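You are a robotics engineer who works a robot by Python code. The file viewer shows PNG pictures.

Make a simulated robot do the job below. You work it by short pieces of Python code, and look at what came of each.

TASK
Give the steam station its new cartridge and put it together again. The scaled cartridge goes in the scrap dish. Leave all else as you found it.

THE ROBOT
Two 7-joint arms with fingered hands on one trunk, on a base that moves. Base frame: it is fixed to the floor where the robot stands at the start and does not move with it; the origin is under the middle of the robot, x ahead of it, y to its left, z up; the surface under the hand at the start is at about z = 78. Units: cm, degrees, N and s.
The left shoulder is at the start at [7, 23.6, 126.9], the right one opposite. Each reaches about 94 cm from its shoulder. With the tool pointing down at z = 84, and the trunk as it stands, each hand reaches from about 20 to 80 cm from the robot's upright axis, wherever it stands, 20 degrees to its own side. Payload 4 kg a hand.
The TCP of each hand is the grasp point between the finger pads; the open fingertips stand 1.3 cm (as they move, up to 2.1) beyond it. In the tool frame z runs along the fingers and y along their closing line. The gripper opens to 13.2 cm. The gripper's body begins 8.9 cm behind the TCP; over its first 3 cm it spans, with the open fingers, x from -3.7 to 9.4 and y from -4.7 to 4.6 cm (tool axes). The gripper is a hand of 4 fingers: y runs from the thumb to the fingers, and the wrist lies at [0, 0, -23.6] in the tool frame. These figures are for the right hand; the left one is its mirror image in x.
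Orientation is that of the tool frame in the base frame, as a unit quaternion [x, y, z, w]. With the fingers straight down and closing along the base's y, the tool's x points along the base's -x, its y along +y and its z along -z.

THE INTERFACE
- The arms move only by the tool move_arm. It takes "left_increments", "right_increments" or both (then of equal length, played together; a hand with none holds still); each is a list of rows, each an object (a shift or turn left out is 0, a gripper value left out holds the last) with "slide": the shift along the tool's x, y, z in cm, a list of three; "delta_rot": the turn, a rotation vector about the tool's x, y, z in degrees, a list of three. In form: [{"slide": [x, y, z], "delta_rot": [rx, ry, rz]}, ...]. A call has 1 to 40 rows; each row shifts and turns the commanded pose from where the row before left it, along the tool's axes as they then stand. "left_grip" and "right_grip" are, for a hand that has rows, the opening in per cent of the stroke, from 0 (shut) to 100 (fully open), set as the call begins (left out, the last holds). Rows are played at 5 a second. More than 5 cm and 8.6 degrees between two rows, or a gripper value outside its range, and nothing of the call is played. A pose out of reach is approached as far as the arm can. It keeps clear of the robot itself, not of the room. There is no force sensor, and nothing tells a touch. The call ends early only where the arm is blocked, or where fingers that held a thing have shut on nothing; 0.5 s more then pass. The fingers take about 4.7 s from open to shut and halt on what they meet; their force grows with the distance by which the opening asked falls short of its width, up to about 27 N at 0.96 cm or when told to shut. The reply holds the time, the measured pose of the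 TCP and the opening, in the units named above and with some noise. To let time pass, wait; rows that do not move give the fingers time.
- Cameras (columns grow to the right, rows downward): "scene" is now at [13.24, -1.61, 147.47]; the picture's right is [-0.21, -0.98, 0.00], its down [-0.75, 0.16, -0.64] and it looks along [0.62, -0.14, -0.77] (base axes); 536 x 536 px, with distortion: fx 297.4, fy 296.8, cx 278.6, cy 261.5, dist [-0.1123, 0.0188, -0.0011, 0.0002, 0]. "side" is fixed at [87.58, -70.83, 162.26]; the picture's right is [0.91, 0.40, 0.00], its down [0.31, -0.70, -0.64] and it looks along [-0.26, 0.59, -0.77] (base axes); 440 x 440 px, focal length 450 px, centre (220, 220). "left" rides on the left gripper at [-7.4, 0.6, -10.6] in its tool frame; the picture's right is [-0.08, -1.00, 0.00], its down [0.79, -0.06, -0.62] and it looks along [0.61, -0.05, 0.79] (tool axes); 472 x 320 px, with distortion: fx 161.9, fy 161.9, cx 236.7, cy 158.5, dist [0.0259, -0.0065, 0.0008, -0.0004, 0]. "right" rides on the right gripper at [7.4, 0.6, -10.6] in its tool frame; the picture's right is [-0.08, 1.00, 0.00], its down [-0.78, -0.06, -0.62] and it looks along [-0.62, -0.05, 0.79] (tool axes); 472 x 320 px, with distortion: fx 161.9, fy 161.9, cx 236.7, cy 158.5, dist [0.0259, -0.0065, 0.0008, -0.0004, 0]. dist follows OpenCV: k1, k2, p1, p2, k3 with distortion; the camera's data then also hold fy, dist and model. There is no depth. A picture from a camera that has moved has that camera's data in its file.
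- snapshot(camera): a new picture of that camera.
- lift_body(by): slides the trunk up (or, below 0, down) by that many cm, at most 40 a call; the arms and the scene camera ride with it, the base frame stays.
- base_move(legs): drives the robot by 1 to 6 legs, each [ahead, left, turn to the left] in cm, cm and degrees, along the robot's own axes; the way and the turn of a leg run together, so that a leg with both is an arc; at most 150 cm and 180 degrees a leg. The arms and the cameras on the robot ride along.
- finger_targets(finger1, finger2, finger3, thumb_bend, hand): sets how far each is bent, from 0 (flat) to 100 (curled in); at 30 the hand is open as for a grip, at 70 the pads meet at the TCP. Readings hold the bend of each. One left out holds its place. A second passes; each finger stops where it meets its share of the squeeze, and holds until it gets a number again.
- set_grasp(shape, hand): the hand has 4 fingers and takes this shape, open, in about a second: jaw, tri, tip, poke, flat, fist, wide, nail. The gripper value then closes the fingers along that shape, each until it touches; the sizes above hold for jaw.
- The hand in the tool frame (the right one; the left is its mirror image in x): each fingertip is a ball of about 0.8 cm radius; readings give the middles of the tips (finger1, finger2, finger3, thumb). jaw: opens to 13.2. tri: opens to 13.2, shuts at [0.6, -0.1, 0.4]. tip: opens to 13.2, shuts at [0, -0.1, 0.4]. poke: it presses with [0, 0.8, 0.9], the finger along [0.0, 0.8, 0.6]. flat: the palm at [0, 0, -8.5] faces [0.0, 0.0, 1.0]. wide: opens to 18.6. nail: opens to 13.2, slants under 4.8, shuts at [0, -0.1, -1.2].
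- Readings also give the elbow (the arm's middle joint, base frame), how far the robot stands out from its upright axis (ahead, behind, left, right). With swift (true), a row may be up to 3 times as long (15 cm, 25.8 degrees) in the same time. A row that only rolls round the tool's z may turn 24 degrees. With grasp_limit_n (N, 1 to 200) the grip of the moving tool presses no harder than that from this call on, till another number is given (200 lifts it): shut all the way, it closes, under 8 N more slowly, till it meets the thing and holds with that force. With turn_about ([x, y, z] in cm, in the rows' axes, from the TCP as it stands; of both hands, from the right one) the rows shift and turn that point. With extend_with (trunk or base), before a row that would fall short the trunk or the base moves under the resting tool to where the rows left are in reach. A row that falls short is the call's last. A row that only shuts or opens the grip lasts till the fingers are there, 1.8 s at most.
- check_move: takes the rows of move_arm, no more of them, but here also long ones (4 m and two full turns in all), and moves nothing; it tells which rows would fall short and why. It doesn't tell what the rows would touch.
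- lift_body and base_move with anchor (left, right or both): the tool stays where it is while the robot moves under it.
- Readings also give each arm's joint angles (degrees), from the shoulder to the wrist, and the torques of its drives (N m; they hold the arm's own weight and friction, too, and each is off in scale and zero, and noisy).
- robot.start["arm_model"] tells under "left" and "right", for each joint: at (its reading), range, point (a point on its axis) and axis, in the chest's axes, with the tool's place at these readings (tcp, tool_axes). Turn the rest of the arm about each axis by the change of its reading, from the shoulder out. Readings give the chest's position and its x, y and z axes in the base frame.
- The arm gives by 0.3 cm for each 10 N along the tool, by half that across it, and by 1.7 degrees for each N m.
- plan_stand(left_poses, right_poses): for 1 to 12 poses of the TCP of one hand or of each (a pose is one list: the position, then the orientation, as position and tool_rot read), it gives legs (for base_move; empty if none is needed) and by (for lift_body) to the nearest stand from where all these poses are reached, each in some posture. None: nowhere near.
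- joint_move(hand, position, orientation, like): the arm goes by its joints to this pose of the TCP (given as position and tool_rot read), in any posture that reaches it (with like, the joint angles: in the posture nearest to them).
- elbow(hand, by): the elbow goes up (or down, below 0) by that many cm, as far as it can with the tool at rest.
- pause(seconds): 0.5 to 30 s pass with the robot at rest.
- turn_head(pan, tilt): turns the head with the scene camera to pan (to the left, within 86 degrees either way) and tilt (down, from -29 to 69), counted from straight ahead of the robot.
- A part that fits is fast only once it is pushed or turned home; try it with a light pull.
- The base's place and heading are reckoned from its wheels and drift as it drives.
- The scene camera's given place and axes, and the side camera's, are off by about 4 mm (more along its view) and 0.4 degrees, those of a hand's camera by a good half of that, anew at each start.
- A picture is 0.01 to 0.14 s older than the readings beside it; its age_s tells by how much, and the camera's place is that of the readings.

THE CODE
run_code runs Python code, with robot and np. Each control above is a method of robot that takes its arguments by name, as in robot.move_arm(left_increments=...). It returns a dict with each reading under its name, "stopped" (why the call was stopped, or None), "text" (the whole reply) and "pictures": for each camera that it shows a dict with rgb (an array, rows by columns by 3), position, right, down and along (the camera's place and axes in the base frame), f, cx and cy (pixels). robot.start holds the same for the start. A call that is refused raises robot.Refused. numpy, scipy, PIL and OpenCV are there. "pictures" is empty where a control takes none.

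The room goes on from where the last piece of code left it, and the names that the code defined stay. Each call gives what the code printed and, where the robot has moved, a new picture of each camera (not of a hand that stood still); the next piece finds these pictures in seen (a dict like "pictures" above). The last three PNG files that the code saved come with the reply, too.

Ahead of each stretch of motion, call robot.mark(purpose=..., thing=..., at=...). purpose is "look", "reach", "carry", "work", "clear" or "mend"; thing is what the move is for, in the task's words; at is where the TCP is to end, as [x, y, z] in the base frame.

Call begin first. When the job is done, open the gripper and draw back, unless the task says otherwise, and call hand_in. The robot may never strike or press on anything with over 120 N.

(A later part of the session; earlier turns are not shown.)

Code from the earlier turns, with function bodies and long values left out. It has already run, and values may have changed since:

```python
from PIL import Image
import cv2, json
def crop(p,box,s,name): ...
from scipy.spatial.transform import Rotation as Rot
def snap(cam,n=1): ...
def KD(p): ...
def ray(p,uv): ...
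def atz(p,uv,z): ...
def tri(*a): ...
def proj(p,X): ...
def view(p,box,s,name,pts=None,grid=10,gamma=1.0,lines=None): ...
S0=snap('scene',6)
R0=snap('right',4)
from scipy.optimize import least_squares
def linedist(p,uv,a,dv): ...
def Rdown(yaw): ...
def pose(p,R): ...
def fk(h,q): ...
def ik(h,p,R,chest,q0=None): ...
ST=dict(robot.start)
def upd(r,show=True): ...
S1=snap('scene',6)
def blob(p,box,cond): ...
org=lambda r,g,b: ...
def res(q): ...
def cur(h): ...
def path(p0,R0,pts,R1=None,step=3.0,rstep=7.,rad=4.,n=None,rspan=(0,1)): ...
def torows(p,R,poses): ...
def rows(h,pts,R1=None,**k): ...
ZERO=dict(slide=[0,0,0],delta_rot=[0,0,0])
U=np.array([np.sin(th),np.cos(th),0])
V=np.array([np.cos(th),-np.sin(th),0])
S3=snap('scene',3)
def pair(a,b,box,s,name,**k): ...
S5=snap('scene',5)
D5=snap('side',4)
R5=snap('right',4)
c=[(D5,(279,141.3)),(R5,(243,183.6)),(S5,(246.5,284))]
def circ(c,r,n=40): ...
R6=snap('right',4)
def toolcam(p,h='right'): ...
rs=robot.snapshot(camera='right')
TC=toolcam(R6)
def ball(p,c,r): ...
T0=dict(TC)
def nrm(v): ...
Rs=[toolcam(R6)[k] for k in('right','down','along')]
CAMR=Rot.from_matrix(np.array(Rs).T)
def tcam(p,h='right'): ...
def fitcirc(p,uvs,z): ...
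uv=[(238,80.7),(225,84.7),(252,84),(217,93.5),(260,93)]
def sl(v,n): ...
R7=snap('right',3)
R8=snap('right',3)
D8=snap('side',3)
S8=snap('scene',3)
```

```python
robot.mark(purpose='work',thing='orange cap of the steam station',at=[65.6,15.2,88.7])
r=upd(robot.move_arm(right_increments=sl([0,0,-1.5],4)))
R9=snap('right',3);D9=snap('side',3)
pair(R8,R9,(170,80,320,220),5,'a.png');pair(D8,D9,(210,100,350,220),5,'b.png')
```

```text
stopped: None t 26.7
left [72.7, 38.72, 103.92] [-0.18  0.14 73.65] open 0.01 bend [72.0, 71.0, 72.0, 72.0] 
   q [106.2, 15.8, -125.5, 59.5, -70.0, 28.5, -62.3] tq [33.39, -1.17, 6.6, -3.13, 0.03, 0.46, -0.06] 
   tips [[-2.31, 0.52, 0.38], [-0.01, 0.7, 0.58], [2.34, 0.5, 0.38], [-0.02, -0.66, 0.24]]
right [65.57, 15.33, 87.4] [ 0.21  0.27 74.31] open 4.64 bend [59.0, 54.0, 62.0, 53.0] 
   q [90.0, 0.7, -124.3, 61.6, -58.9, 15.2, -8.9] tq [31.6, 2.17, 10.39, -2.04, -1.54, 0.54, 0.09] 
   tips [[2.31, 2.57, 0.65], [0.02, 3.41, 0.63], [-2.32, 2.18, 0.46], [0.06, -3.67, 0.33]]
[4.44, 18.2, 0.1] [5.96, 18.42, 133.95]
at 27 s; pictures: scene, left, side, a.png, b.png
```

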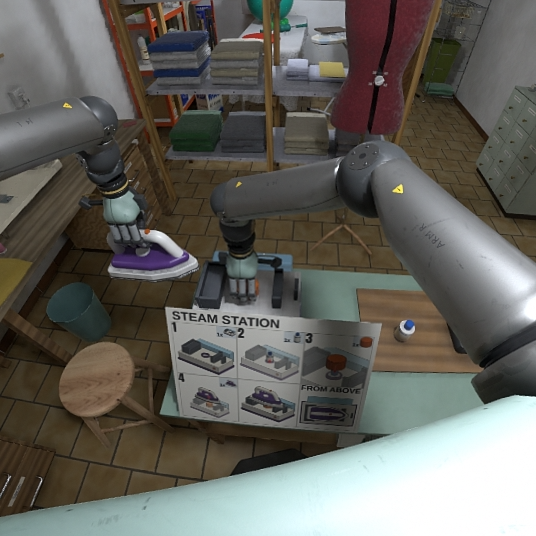

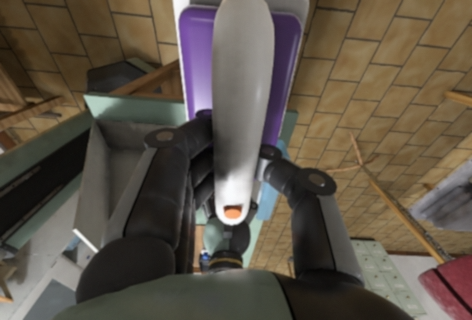

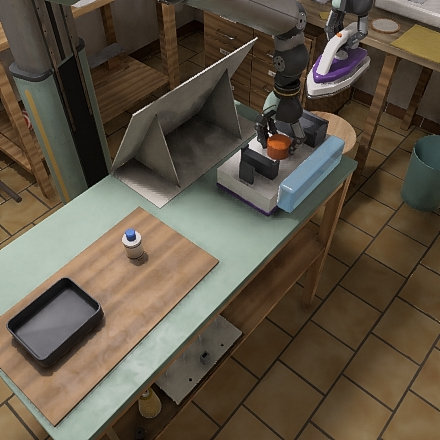

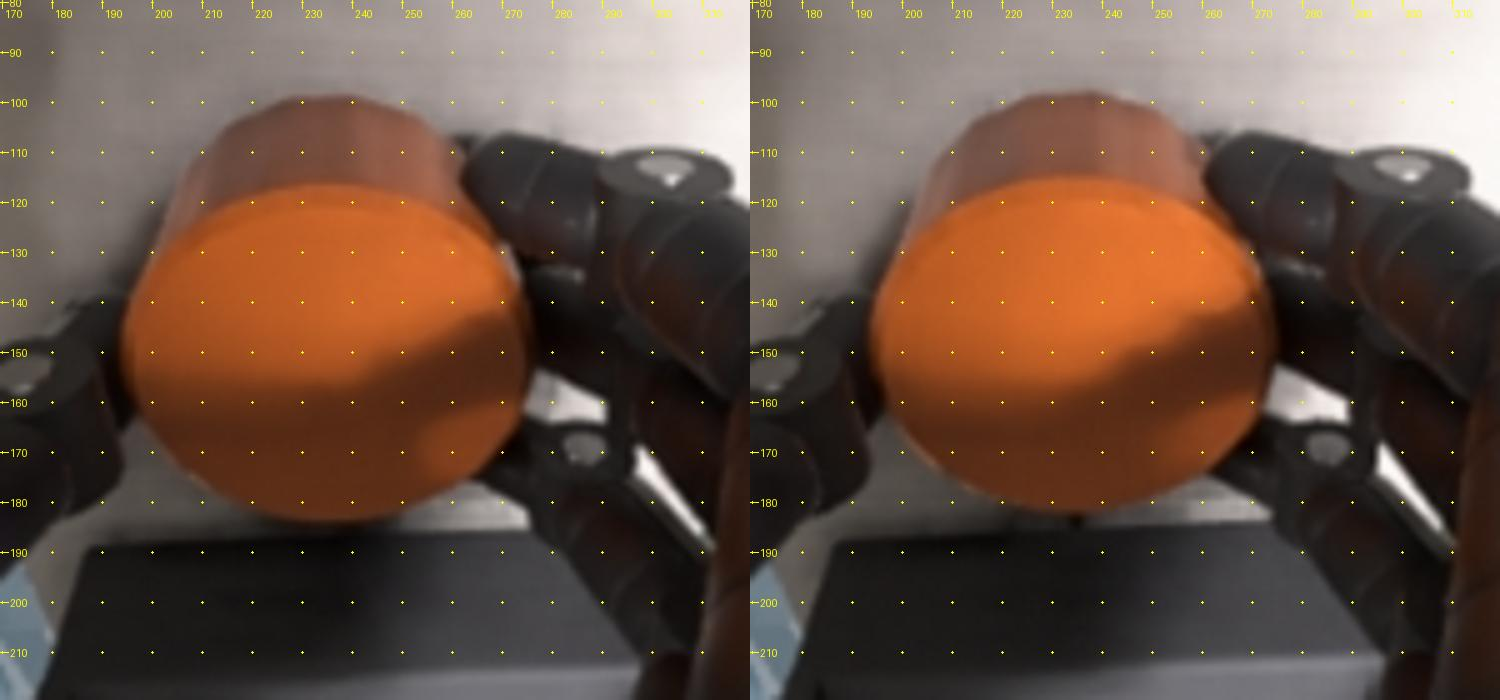

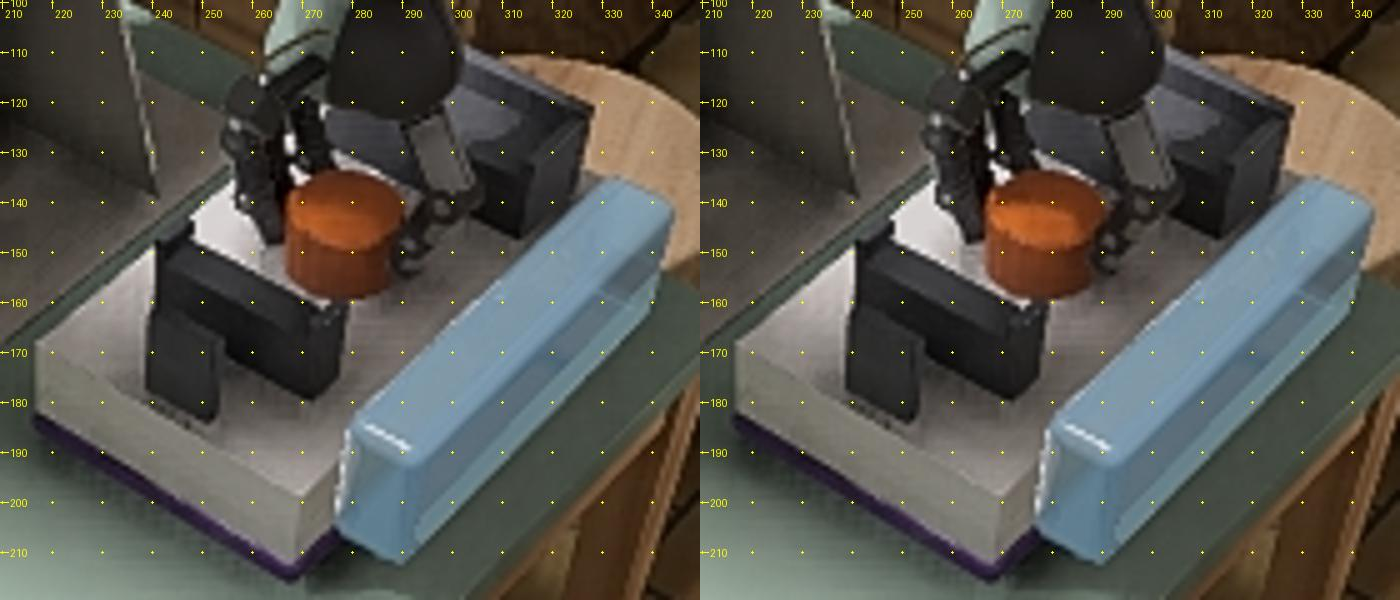

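```python
def jac(h,q):
    q=np.array(q,float);p,R,_=fk(h,q);J=[]
    for i in range(7):
        d=q.copy();d[i]+=.01;a,b,_=fk(h,d)
        J.append(np.r_[(a-p)/100,Rot.from_matrix(b@R.T).as_rotvec()]/np.radians(.01))
    return np.array(J)
def force(t0,h='right'):
    J=jac(h,ST[h+'_joint angles']);d=np.array(ST[h+'_joint torques'])-np.array(t0);w=1/np.array([1,1,.6,.6,.15,.15,.08])
    return np.linalg.lstsq(J[:,:3]*w[:,None],d*w,rcond=None)[0],np.linalg.lstsq(J*w[:,None],d*w,rcond=None)[0]
TQ0=[20.79,0.68,5.64,-1.16,-0.2,0.12,0.0]
print(force(TQ0))
S9=snap('scene',6)
# rectify card and average the views
TL=np.array([52.21,32.14,104.4]);TR=np.array([39.94,-7.93,104.6]);BR=atz(S0,(276,423),78.3)
W,H=1500,1080
uu,vv=np.meshgrid(np.arange(W)/W,np.arange(H)/H)
X=TL+uu.reshape(-1,1)*(TR-TL)+vv.reshape(-1,1)*(BR-TR)
def projf(p,X):
    X=X-p['position'];x=X@p['right']/(X@p['along']);y=X@p['down']/(X@p['along']);K,D=KD(p);r2=x*x+y*y;k=1+D[0]*r2+D[1]*r2*r2
    return np.stack([K[0,0]*(x*k+2*D[2]*x*y+D[3]*(r2+2*x*x))+K[0,2],K[1,1]*(y*k+D[2]*(r2+2*y*y)+2*D[3]*x*y)+K[1,2]],1)
ims=[]
for p in(S0,S1,S3,S5,S8,S9):
    m=projf(p,X).reshape(H,W,2).astype(np.float32);ims.append(cv2.remap(p['rgb'],m[...,0],m[...,1],cv2.INTER_LANCZOS4).astype(np.float32))
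acc=ims[0]*2;n=2
for im in ims[1:]:
    Hm=np.eye(3,dtype=np.float32)
    _,Hm=cv2.findTransformECC(ims[0].mean(2),im.mean(2),Hm,cv2.MOTION_HOMOGRAPHY,(3,60,1e-6),None,5)
    acc+=cv2.warpPerspective(im,Hm,(W,H),flags=cv2.INTER_LINEAR|cv2.WARP_INVERSE_MAP);n+=1
a=acc/n;a=a+1.2*(a-cv2.GaussianBlur(a,(0,0),6))
Image.fromarray(np.clip(a*1.4,0,255).astype(np.uint8)).save('a.png')
view(R9,(185,85,285,200),11,'b.png',grid=0,gamma=.8)
```

```text
(array([-4.05, -2.91, 25.01]), array([-10.28,  -5.72,  27.4 ,   1.03,  -1.72,  -0.09]))
at 27 s; pictures: a.png, b.png
```

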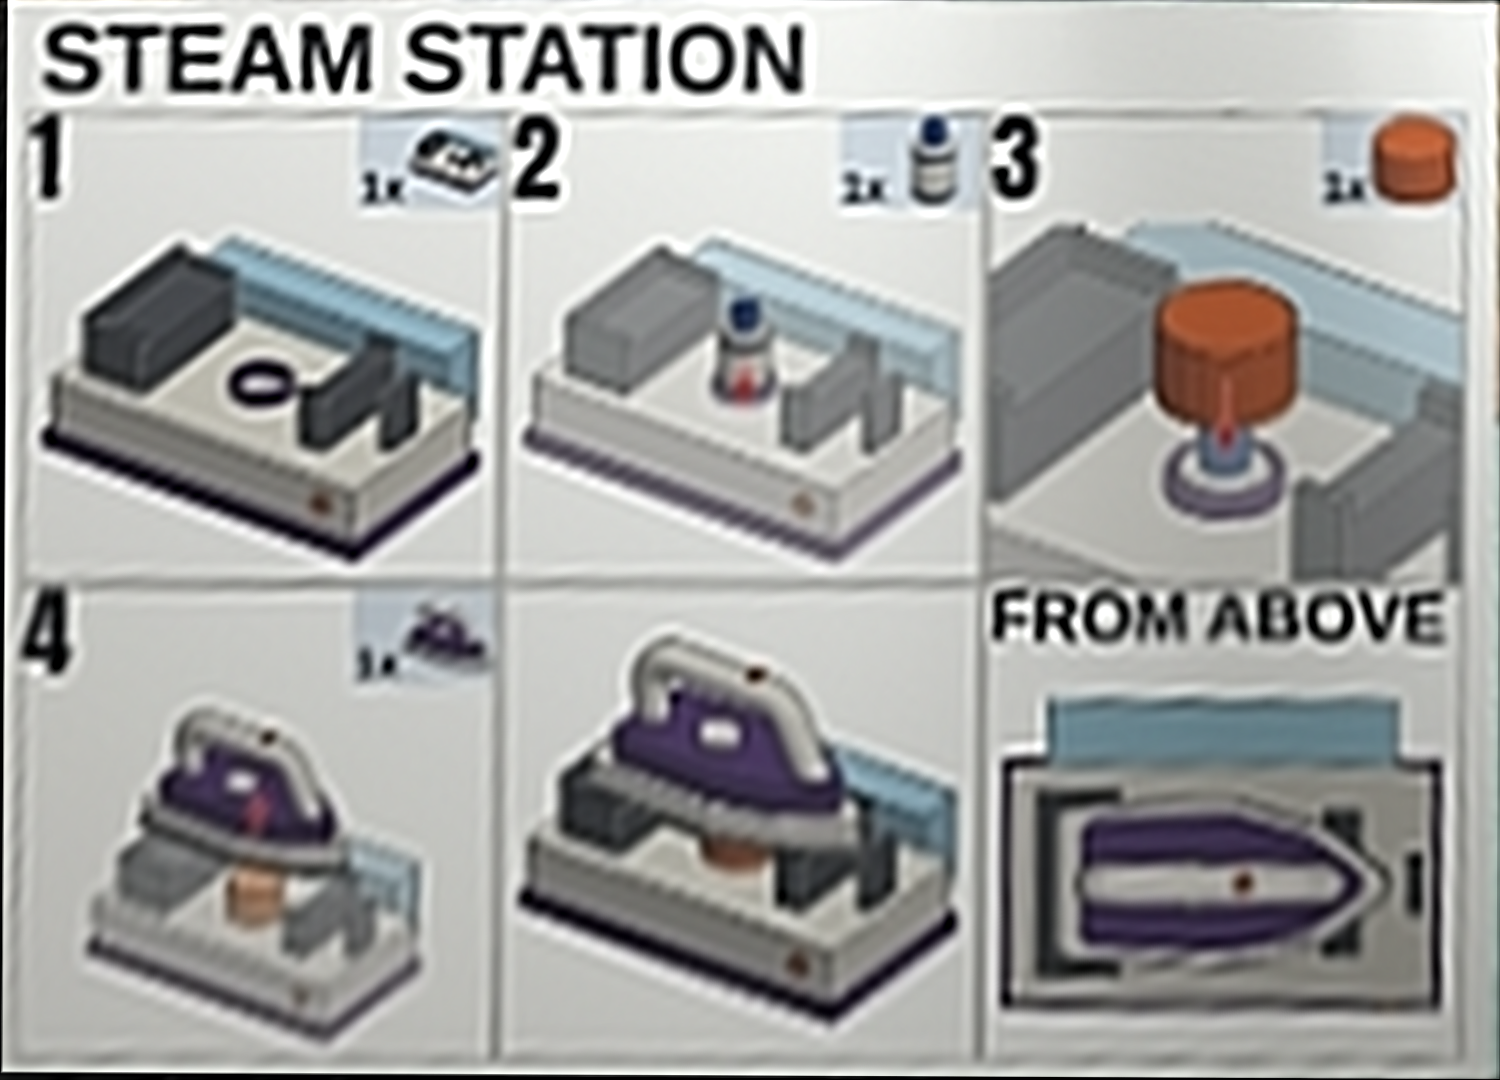

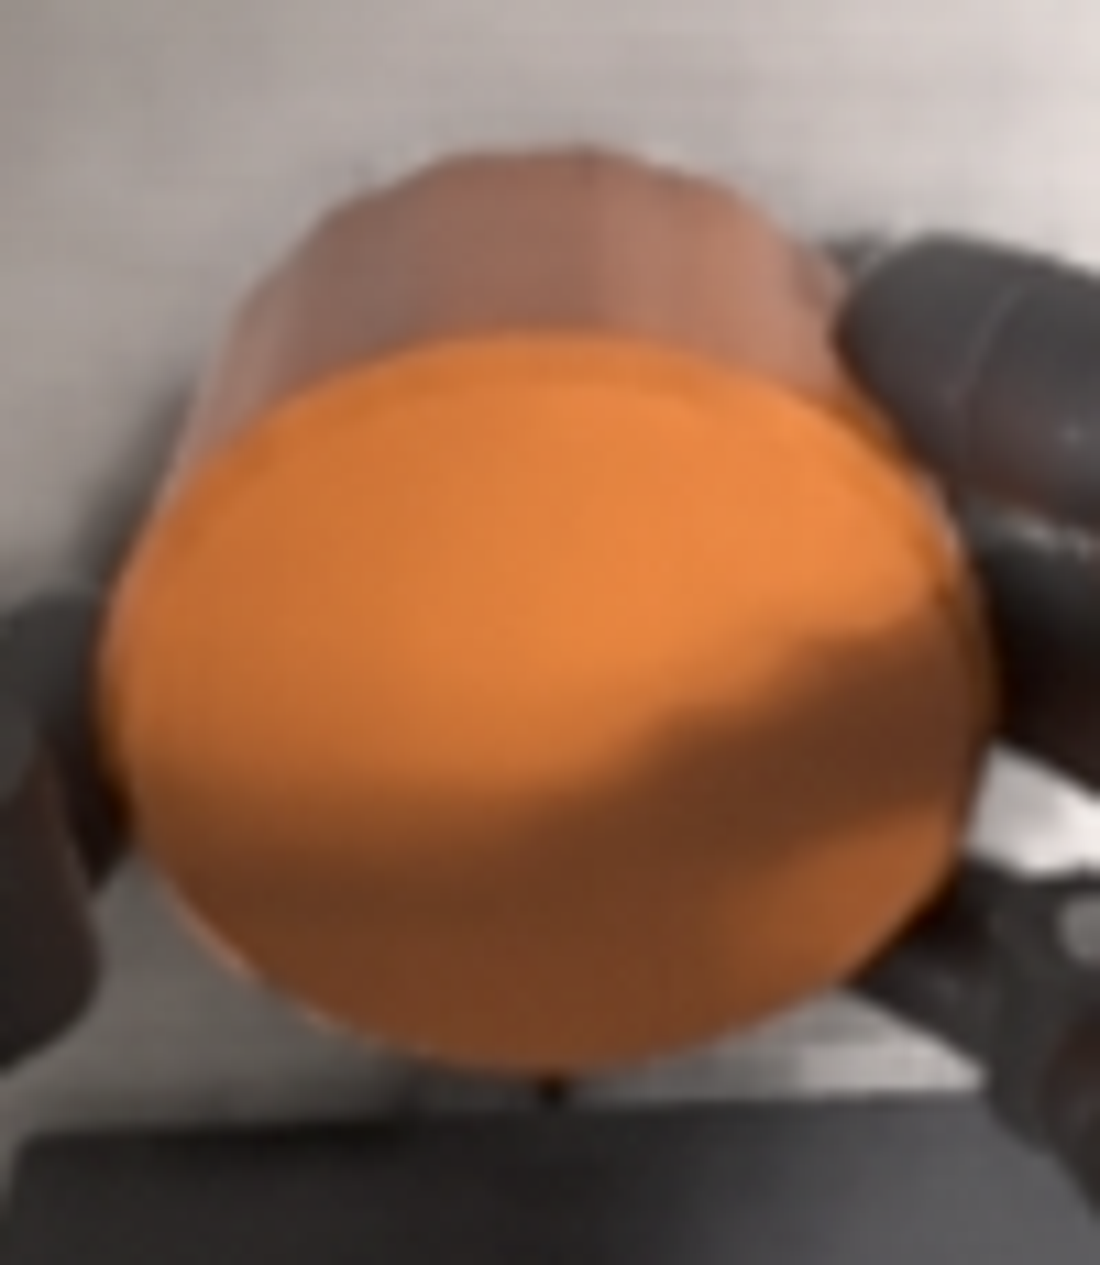

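```python
def tw(a,n,dz=0): return [dict(slide=[0,0,dz/n],delta_rot=[0,0,-a/n]) for _ in range(n)]
robot.mark(purpose='work',thing='orange cap of the steam station',at=[65.6,15.2,87.3])
r=upd(robot.move_arm(right_increments=sl([0,0,1.3],2)+tw(15,3),turn_about=[.22,-.07,0]))
print(force(TQ0))
R10=snap('right',3);D10=snap('side',3)
pair(R9,R10,(170,80,320,220),5,'a.png',grid=0);pair(D8,D10,(210,100,350,220),5,'b.png')
```

```text
stopped: None t 28.0
left [72.48, 38.75, 103.89] [-0.25  0.05 73.65] open 0.01 bend [72.0, 71.0, 72.0, 72.0] 
   q [105.8, 15.4, -125.8, 58.8, -69.9, 28.8, -62.6] tq [33.46, -2.49, 6.15, -5.21, -0.02, 0.64, -0.1] 
   tips [[-2.31, 0.52, 0.38], [-0.01, 0.7, 0.58], [2.34, 0.5, 0.38], [-0.02, -0.66, 0.24]]
right [65.42, 15.16, 87.35] [-0.16 -0.   88.22] open 4.64 bend [59.0, 55.0, 62.0, 53.0] 
   q [90.1, 0.0, -126.0, 60.8, -57.5, 16.4, -22.4] tq [21.97, 2.52, 4.13, -1.54, -0.92, -0.42, -0.4] 
   tips [[2.31, 2.59, 0.48], [0.05, 3.29, 0.55], [-2.37, 2.11, 0.54], [0.06, -3.67, 0.33]]
[4.42, 18.2, -0.0] [5.32, 18.47, 134.13]
(array([ 0.97, -3.07,  0.47]), array([-1.45, -4.92,  1.94,  0.51, -0.65,  0.41]))
at 28 s; pictures: scene, right, left, side, a.png, b.png
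```

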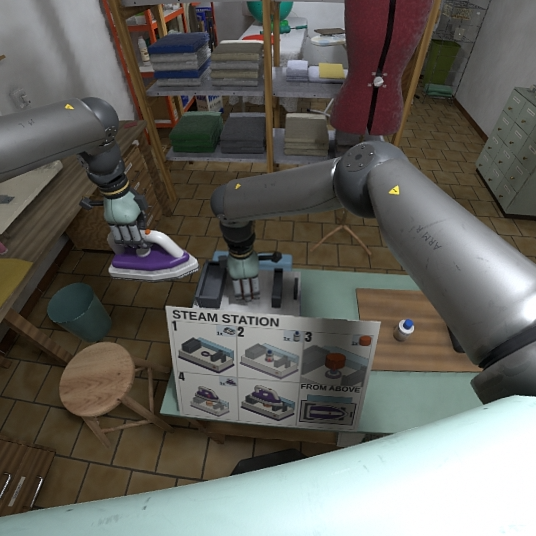

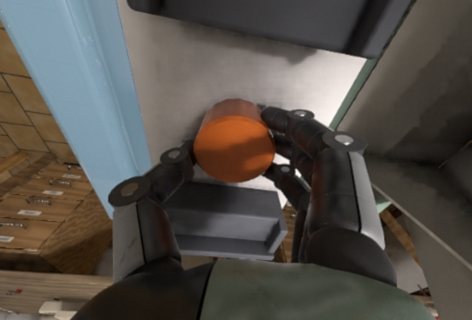

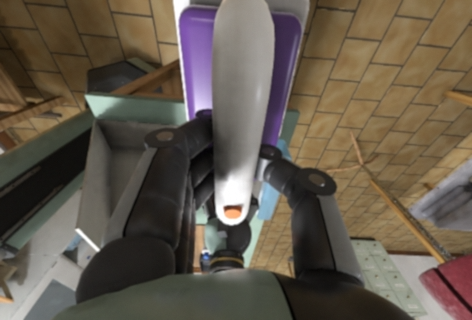

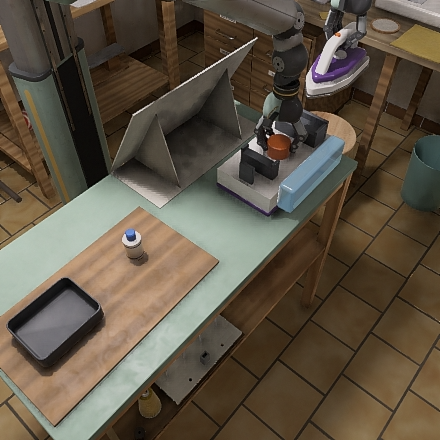

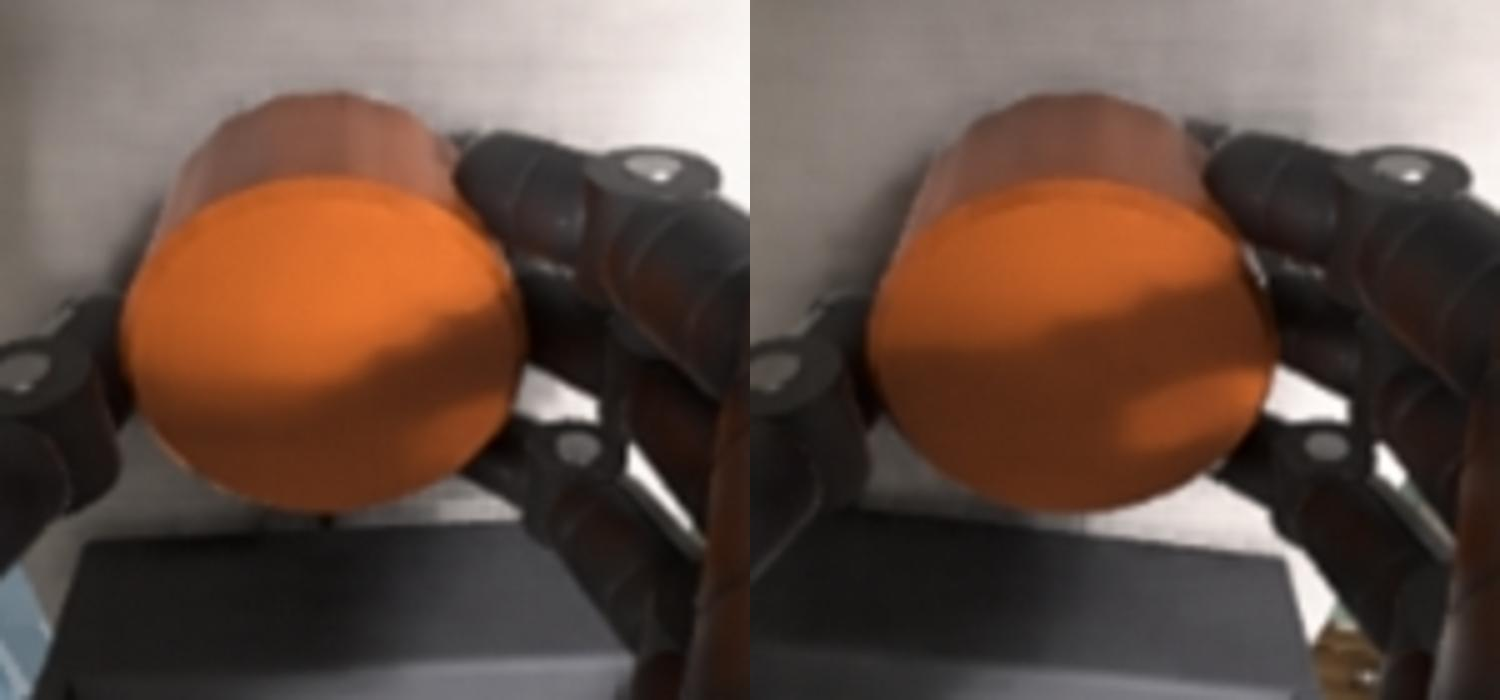

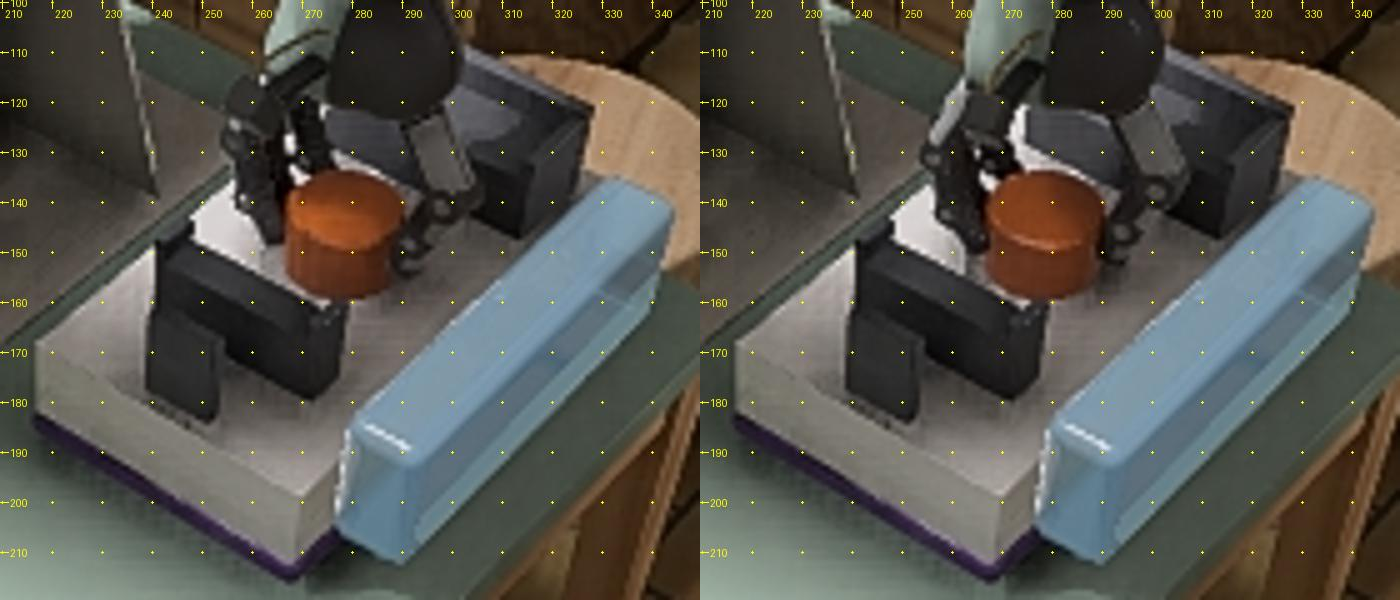

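```python
def atx(p,uv,x):
    o,d=ray(p,uv);return o+d*(x-o[0])/d[0]
T=tcam(R9)
for n,uv,x in[('f d1',(301,114),3.2),('f d1 out',(314,116),3.2),('f d2',(345,140),3.3),('f d2 out',(366,145),3.3),('t d1',(175,154),1.0),('t d1 out',(161,158),1.0),('t d2',(128,189),1.1),('t d2 out',(108,197),1.1)]: print(n,atx(T,uv,x))
for z in(1.8,2.2): print('heel block foot',atz(T,(187,188),z),atz(T,(250,185),z),'nose block foot',atz(T,(240,33),z))
for z in(-1.8,-1.4): print('heel block top',atz(T,(190,214),z),atz(T,(280,211),z))
for uv,z in[((275,128),85),((314,147.5),85),((277,117.5),88.5),((314,135.5),88.5),((315,132.5),90.1),((278,160),90.1),((248.5,143),90.1)]:
    d=atz(D5,uv,z)-atz(D5,(279,141.3),88.3);print(round(d@U,2),round(d@V,2),z)
view(R9,(90,0,400,280),4.5,'a.png',grid=20,gamma=.7)
view(D10,(245,100,325,175),14,'b.png',grid=5,gamma=.6)
```

```text
f d1 [ 3.2   4.1  -1.37]
f d1 out [ 3.2   4.7  -1.77]
f d2 [ 3.3   4.96 -4.57]
f d2 out [ 3.3   5.55 -5.03]
t d1 [ 1.   -4.2  -1.56]
t d1 out [ 1.   -5.05 -1.93]
t d2 [ 1.1  -5.76 -4.7 ]
t d2 out [ 1.1  -6.55 -5.18]
heel block foot [-6.17 -6.11  1.8 ] [-6.21  1.02  1.8 ] nose block foot [7.21 0.77 1.8 ]
heel block foot [-6.6  -6.33  2.2 ] [-6.65  1.04  2.2 ] nose block foot [7.21 0.77 2.2 ]
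heel block top [-5.82 -4.84 -1.8 ] [-5.97  3.57 -1.8 ]
heel block top [-6.42 -5.08 -1.4 ] [-6.57  3.7  -1.4 ]
7.2 -6.01 85
7.23 6.33 85
7.3 -5.83 88.5
7.34 5.6 88.5
6.66 6.02 90.1
-7.51 4.8 90.1
-7.17 -4.23 90.1
at 28 s; pictures: a.png, b.png
```

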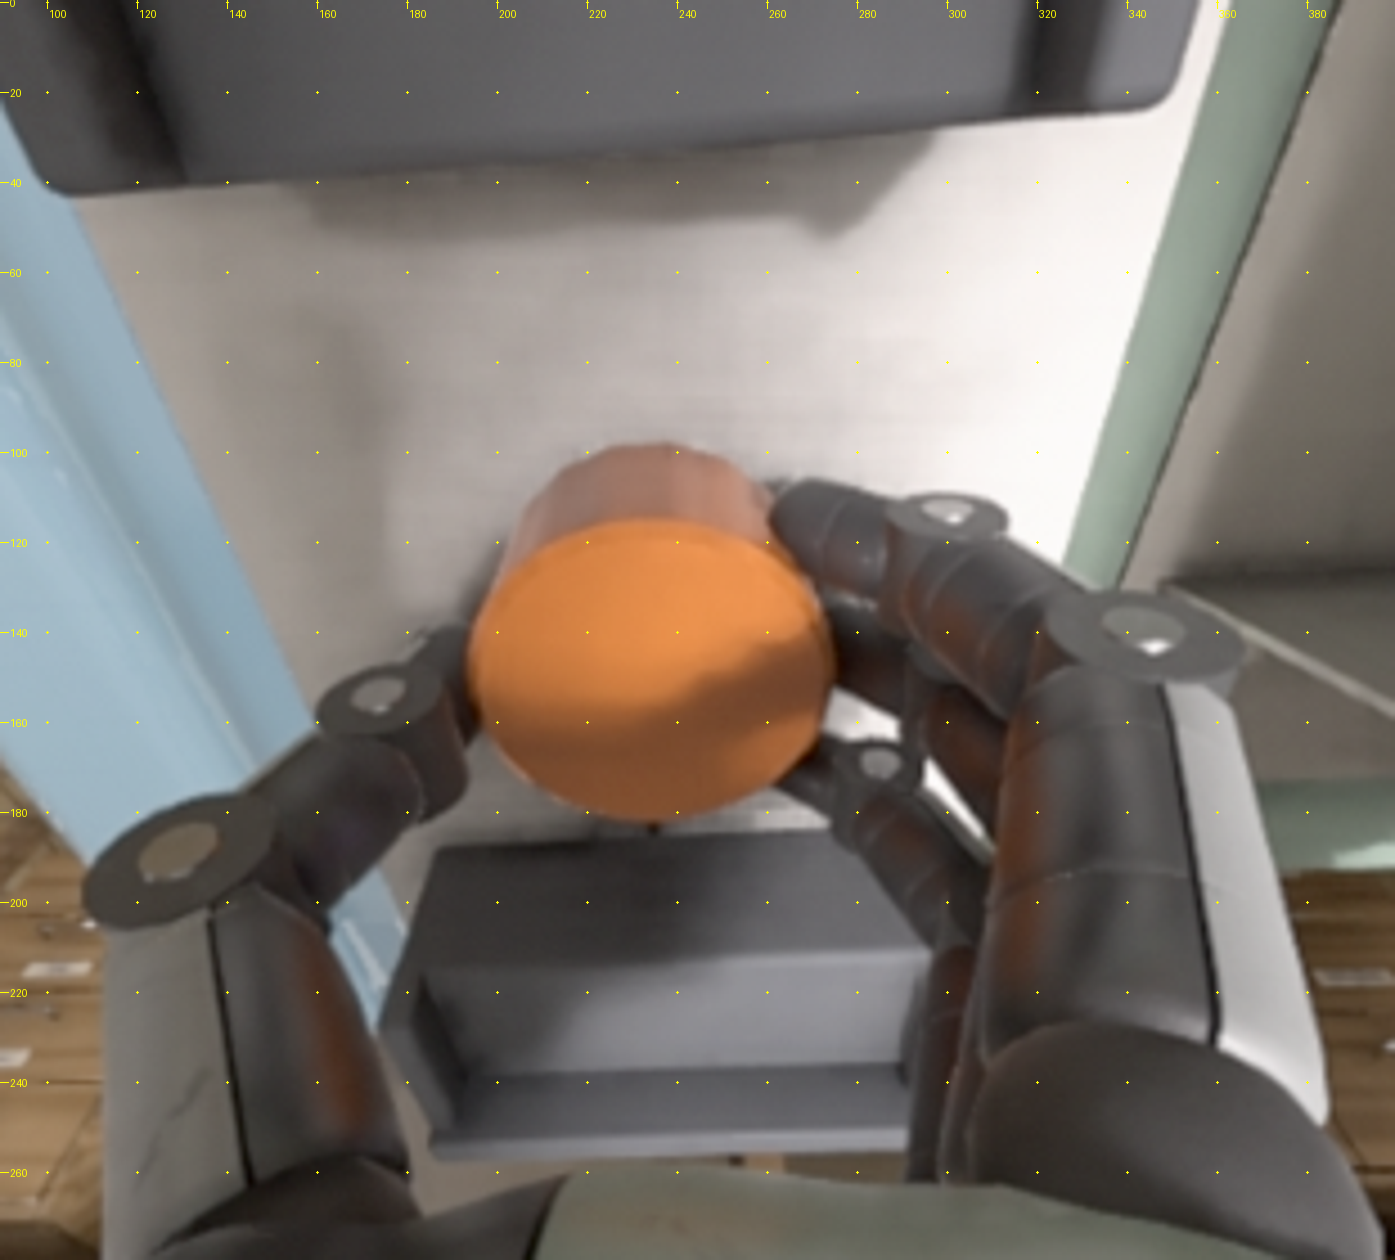

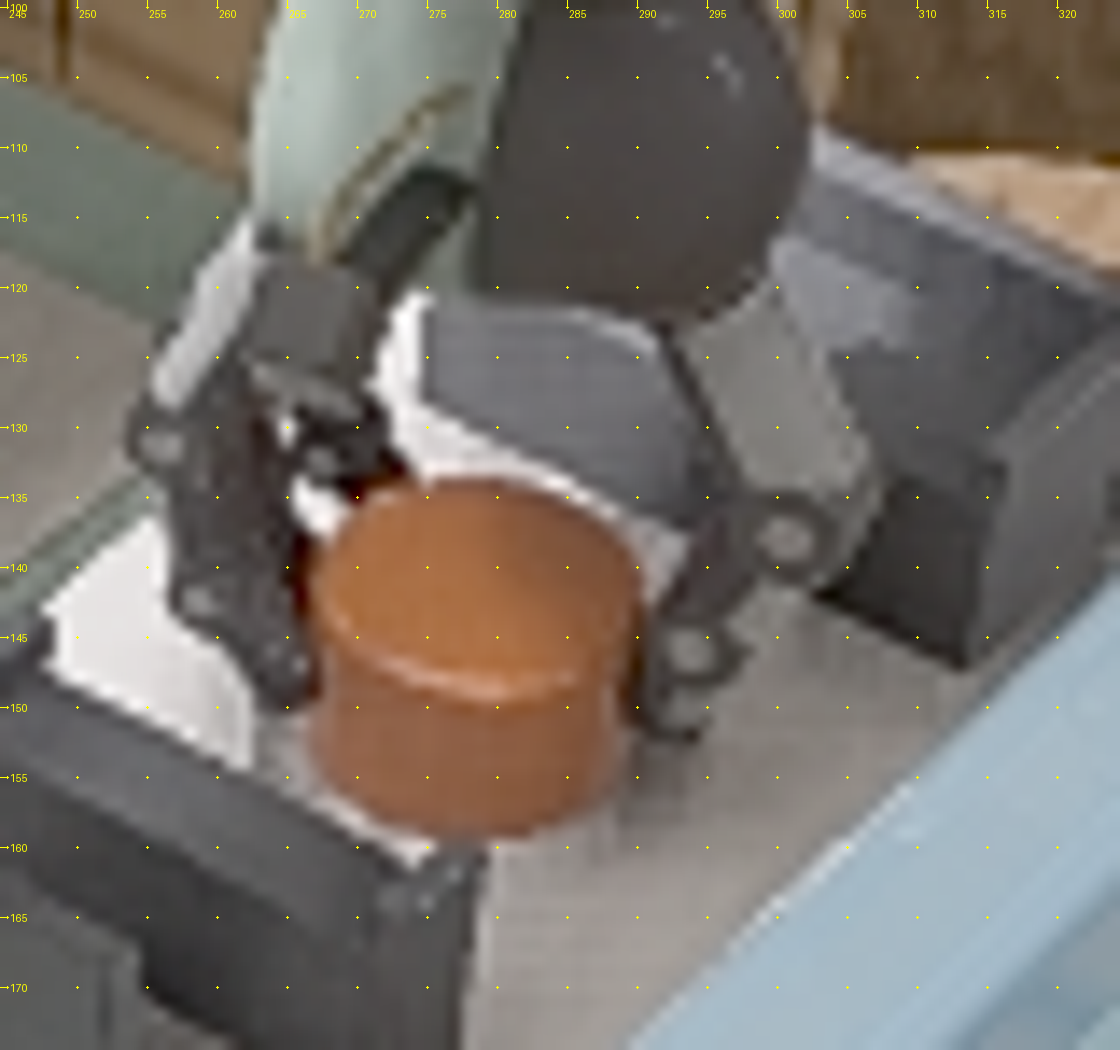

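```python
def brief(h='right'):
    print(ST['clock'],ST['stopped'],ST[h+'_position'],(Rot.from_quat(ST[h+'_tool_rot'])*Rot.from_quat([0,1,0,0]).inv()).as_euler('xyz',degrees=True),ST[h+'_opening'],ST[h+'_joint torques'],'F',force(TQ0)[0] if h=='right' else '',ST['chest position'])
TURN=15
for a,dz in[(20,-.3),(20,0)]:
    r=upd(robot.move_arm(right_increments=tw(a,3,dz),turn_about=[.22,-.07,0]),False);TURN+=a;brief()
    if abs(ST['right_joint torques'][6])>.7 or ST['right_position'][2]>87.65: break
R11=snap('right',3);D11=snap('side',3)
pair(R10,R11,(170,80,320,220),5,'a.png',grid=0);pair(D8,D11,(210,100,350,220),5,'b.png')
```

```text
29.1 None [65.36, 15.1, 87.35] [  0.03   0.16 108.96] 4.64 [23.81, 2.71, 5.73, -2.38, -0.99, -0.13, 0.0] F [-0.06 -2.83  6.19] [5.38, 18.49, 134.05]
30.0 None [65.31, 15.05, 87.35] [  0.31   0.15 128.82] 4.64 [24.23, 3.25, 6.26, -2.1, -0.71, -0.22, -0.11] F [ 0.55 -2.1   6.32] [5.42, 18.54, 133.92]
at 30 s; pictures: scene, right, side, a.png, b.png
```

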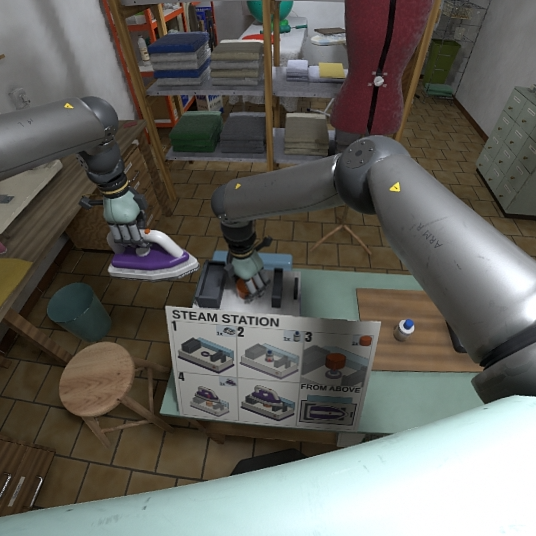

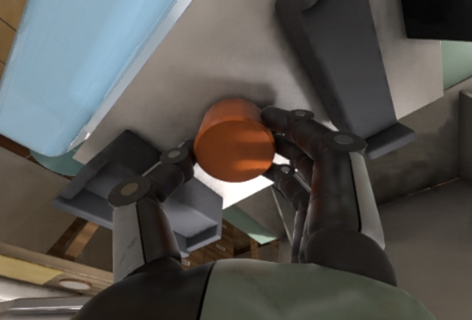

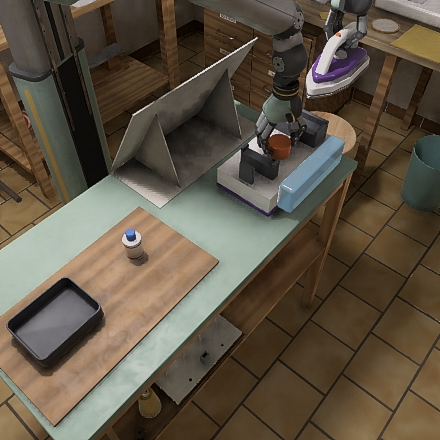

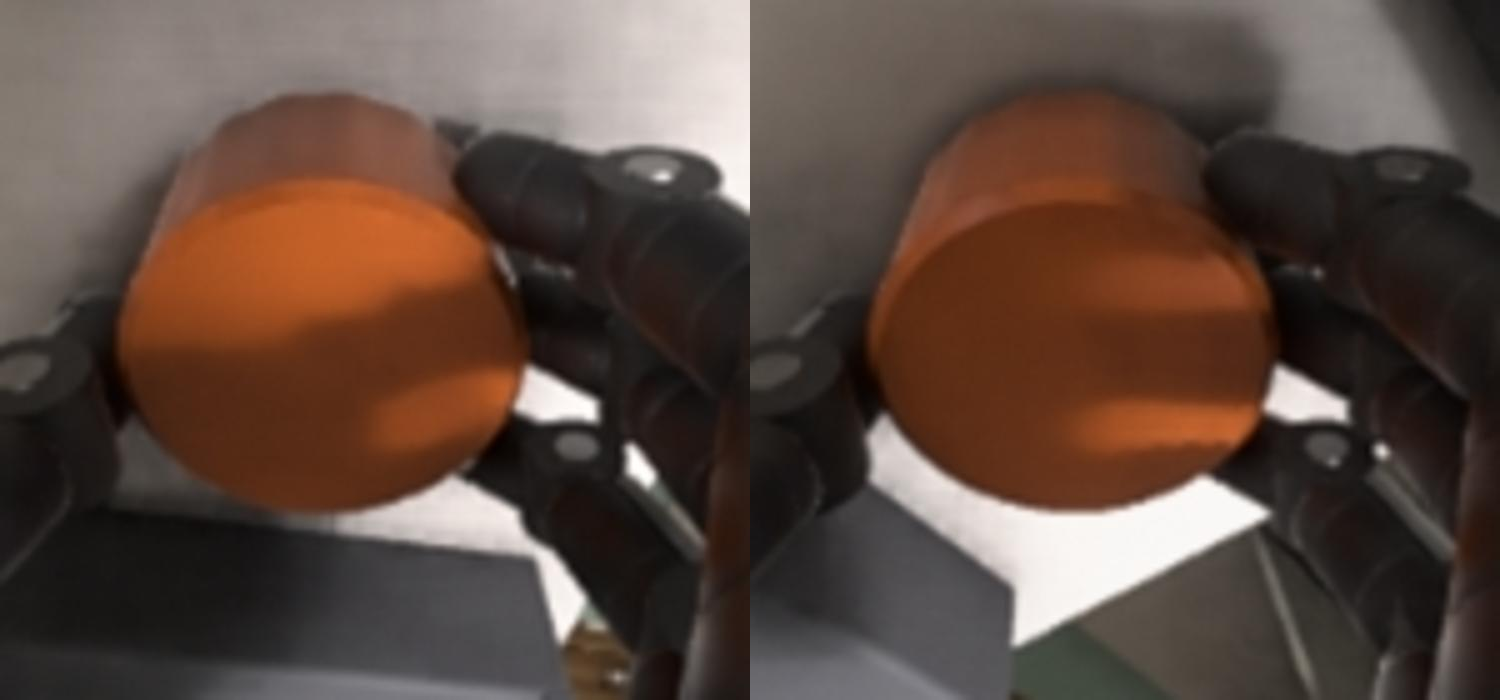

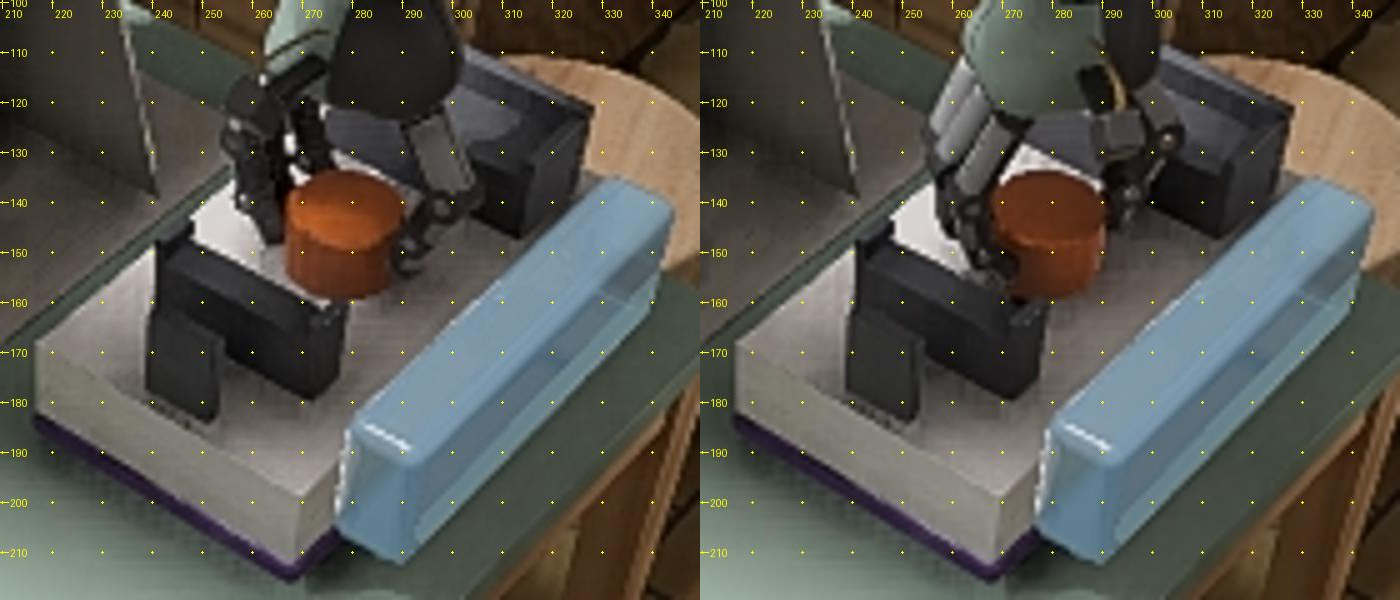

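```python
for a,dz in[(25,-.05),(25,-.05),(25,-.05)]:
    r=upd(robot.move_arm(right_increments=tw(a,3,dz),turn_about=[.22,-.07,0]),False);TURN+=a;print(TURN);brief()
    if abs(ST['right_joint torques'][6])>.6 or ST['right_position'][2]>87.65: break
R12=snap('right',3);D12=snap('side',3)
pair(R11,R12,(170,80,320,220),5,'a.png',grid=0);pair(D8,D12,(210,100,350,220),5,'b.png')
```

```text
80
31.2 None [65.34, 14.98, 87.52] [  0.03   0.36 153.76] 4.64 [24.47, 2.43, 7.18, -1.7, -0.72, 0.02, 0.0] F [-0.6  -1.6   8.23] [5.45, 18.51, 133.95]
105
32.1 None [65.33, 14.84, 87.29] [  0.23   0.12 179.08] 4.64 [24.76, 2.23, 7.55, -2.06, -0.39, 0.11, -0.02] F [-0.33 -0.57  8.58] [5.53, 18.48, 134.15]
130
33.1 None [65.5, 14.72, 87.48] [   0.18    0.31 -156.1 ] 4.64 [25.69, 0.71, 7.71, -2.21, -0.66, 0.28, -0.03] F [-1.43 -1.03 11.13] [5.56, 18.39, 133.96]
at 33 s; pictures: scene, right, side, a.png, b.png
```

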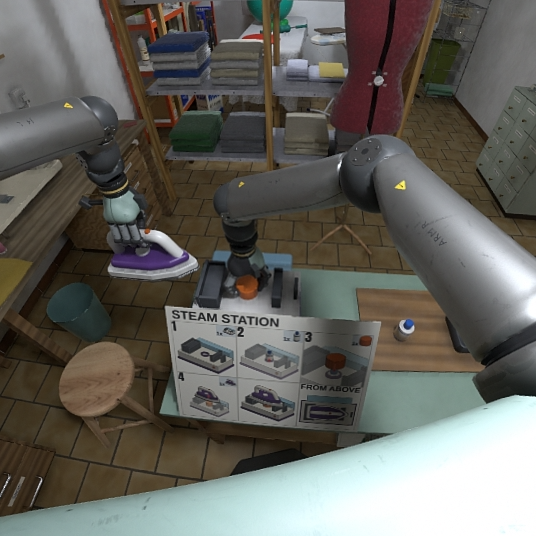

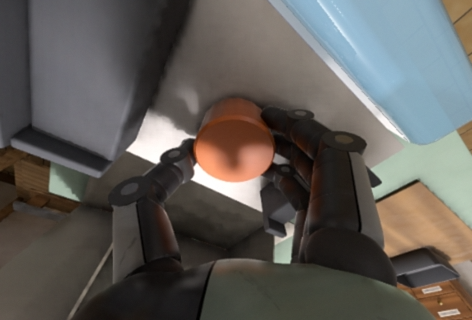

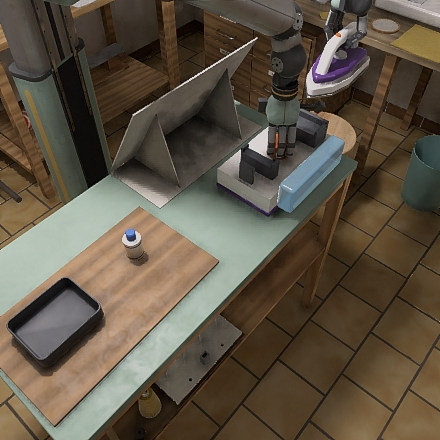

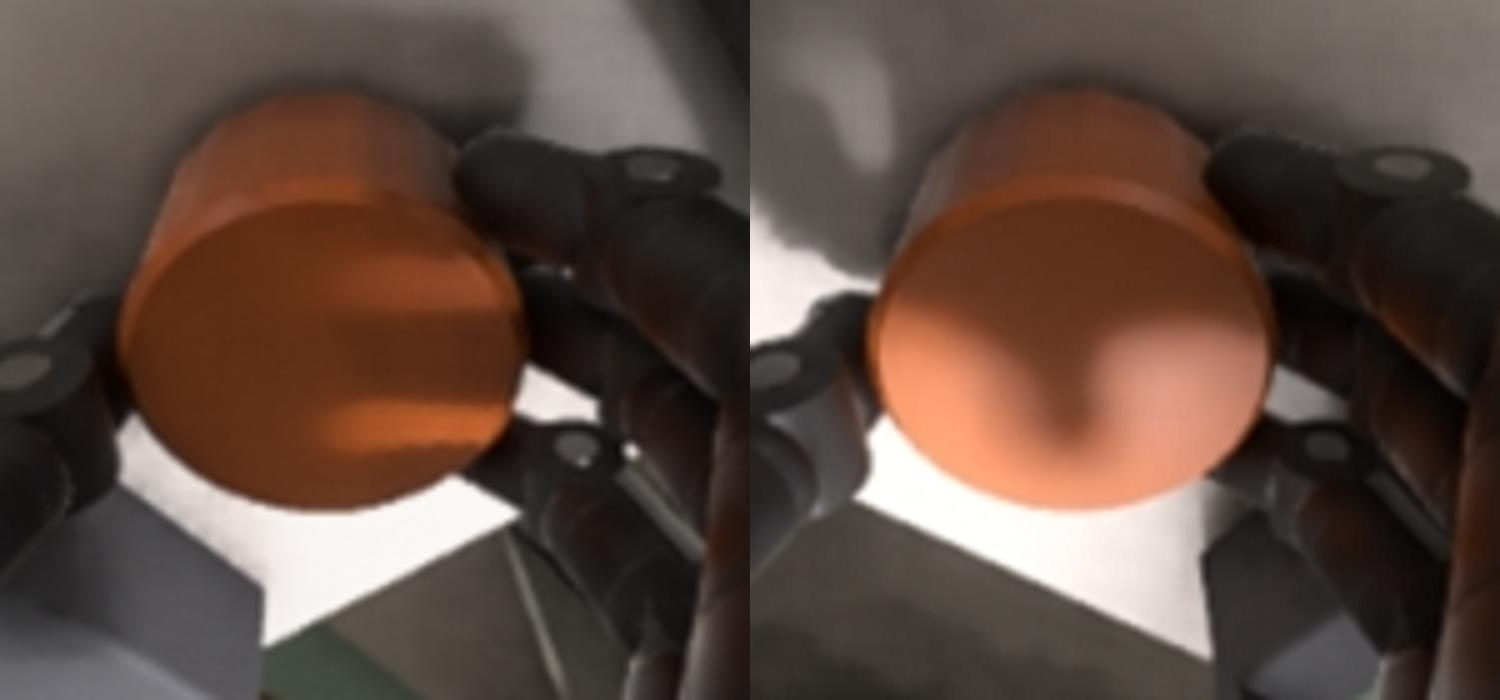

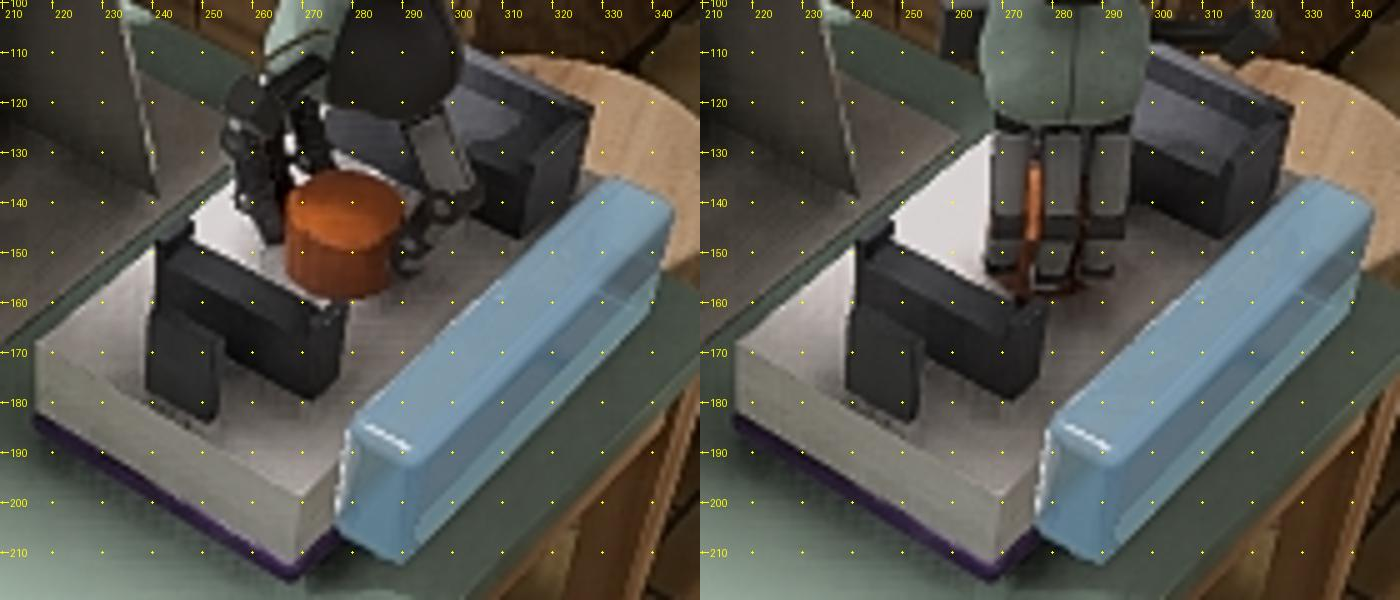

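```python
S12=snap('scene',3)
nose=tri((S12,(199,265.5)),(D12,(307.5,97)));print('iron nose',nose,np.linalg.norm(nose[0][:2]-[65.6,14.95]))
assert np.linalg.norm(nose[0][:2]-[65.6,14.95])>11
robot.mark(purpose='work',thing='orange cap of the steam station',at=[65.6,14.95,87.35])
r=upd(robot.move_arm(right_increments=[ZERO],right_grip=54),False);brief();print(ST['right_fingertips'])
rr=[dict(slide=[.22,-.05,-.8],delta_rot=[0,0,5])]+[dict(slide=[0,0,-.5],delta_rot=[0,0,8])]+tw(-264,11)+tw(-14,2,1.8)
print(robot.check_move(right_increments=rr)['text'])
```

```text
iron nose (array([68.8 , 26.56, 95.15]), [0.24, 0.24]) 12.042927384984102
34.8 None [65.39, 14.69, 87.85] [  -0.04    0.36 -156.35] 7.31 [20.09, 0.89, 6.38, -1.25, -0.19, 0.0, 0.02] F [ 0.31  0.08 -0.11] [5.41, 18.37, 133.86]
[[2.31, 4.42, 0.49], [-0.01, 4.39, 0.62], [-2.25, 4.4, 0.6], [-0.02, -4.59, 0.46]]
every row is in reach
right fingertips at the last pose, as now bent (base frame): [[69.9, 17.3, 86.9], [70.0, 15.0, 86.8], [70.1, 12.7, 86.8], [61.0, 14.6, 86.9]]
at 35 s; pictures: scene, right, side
```

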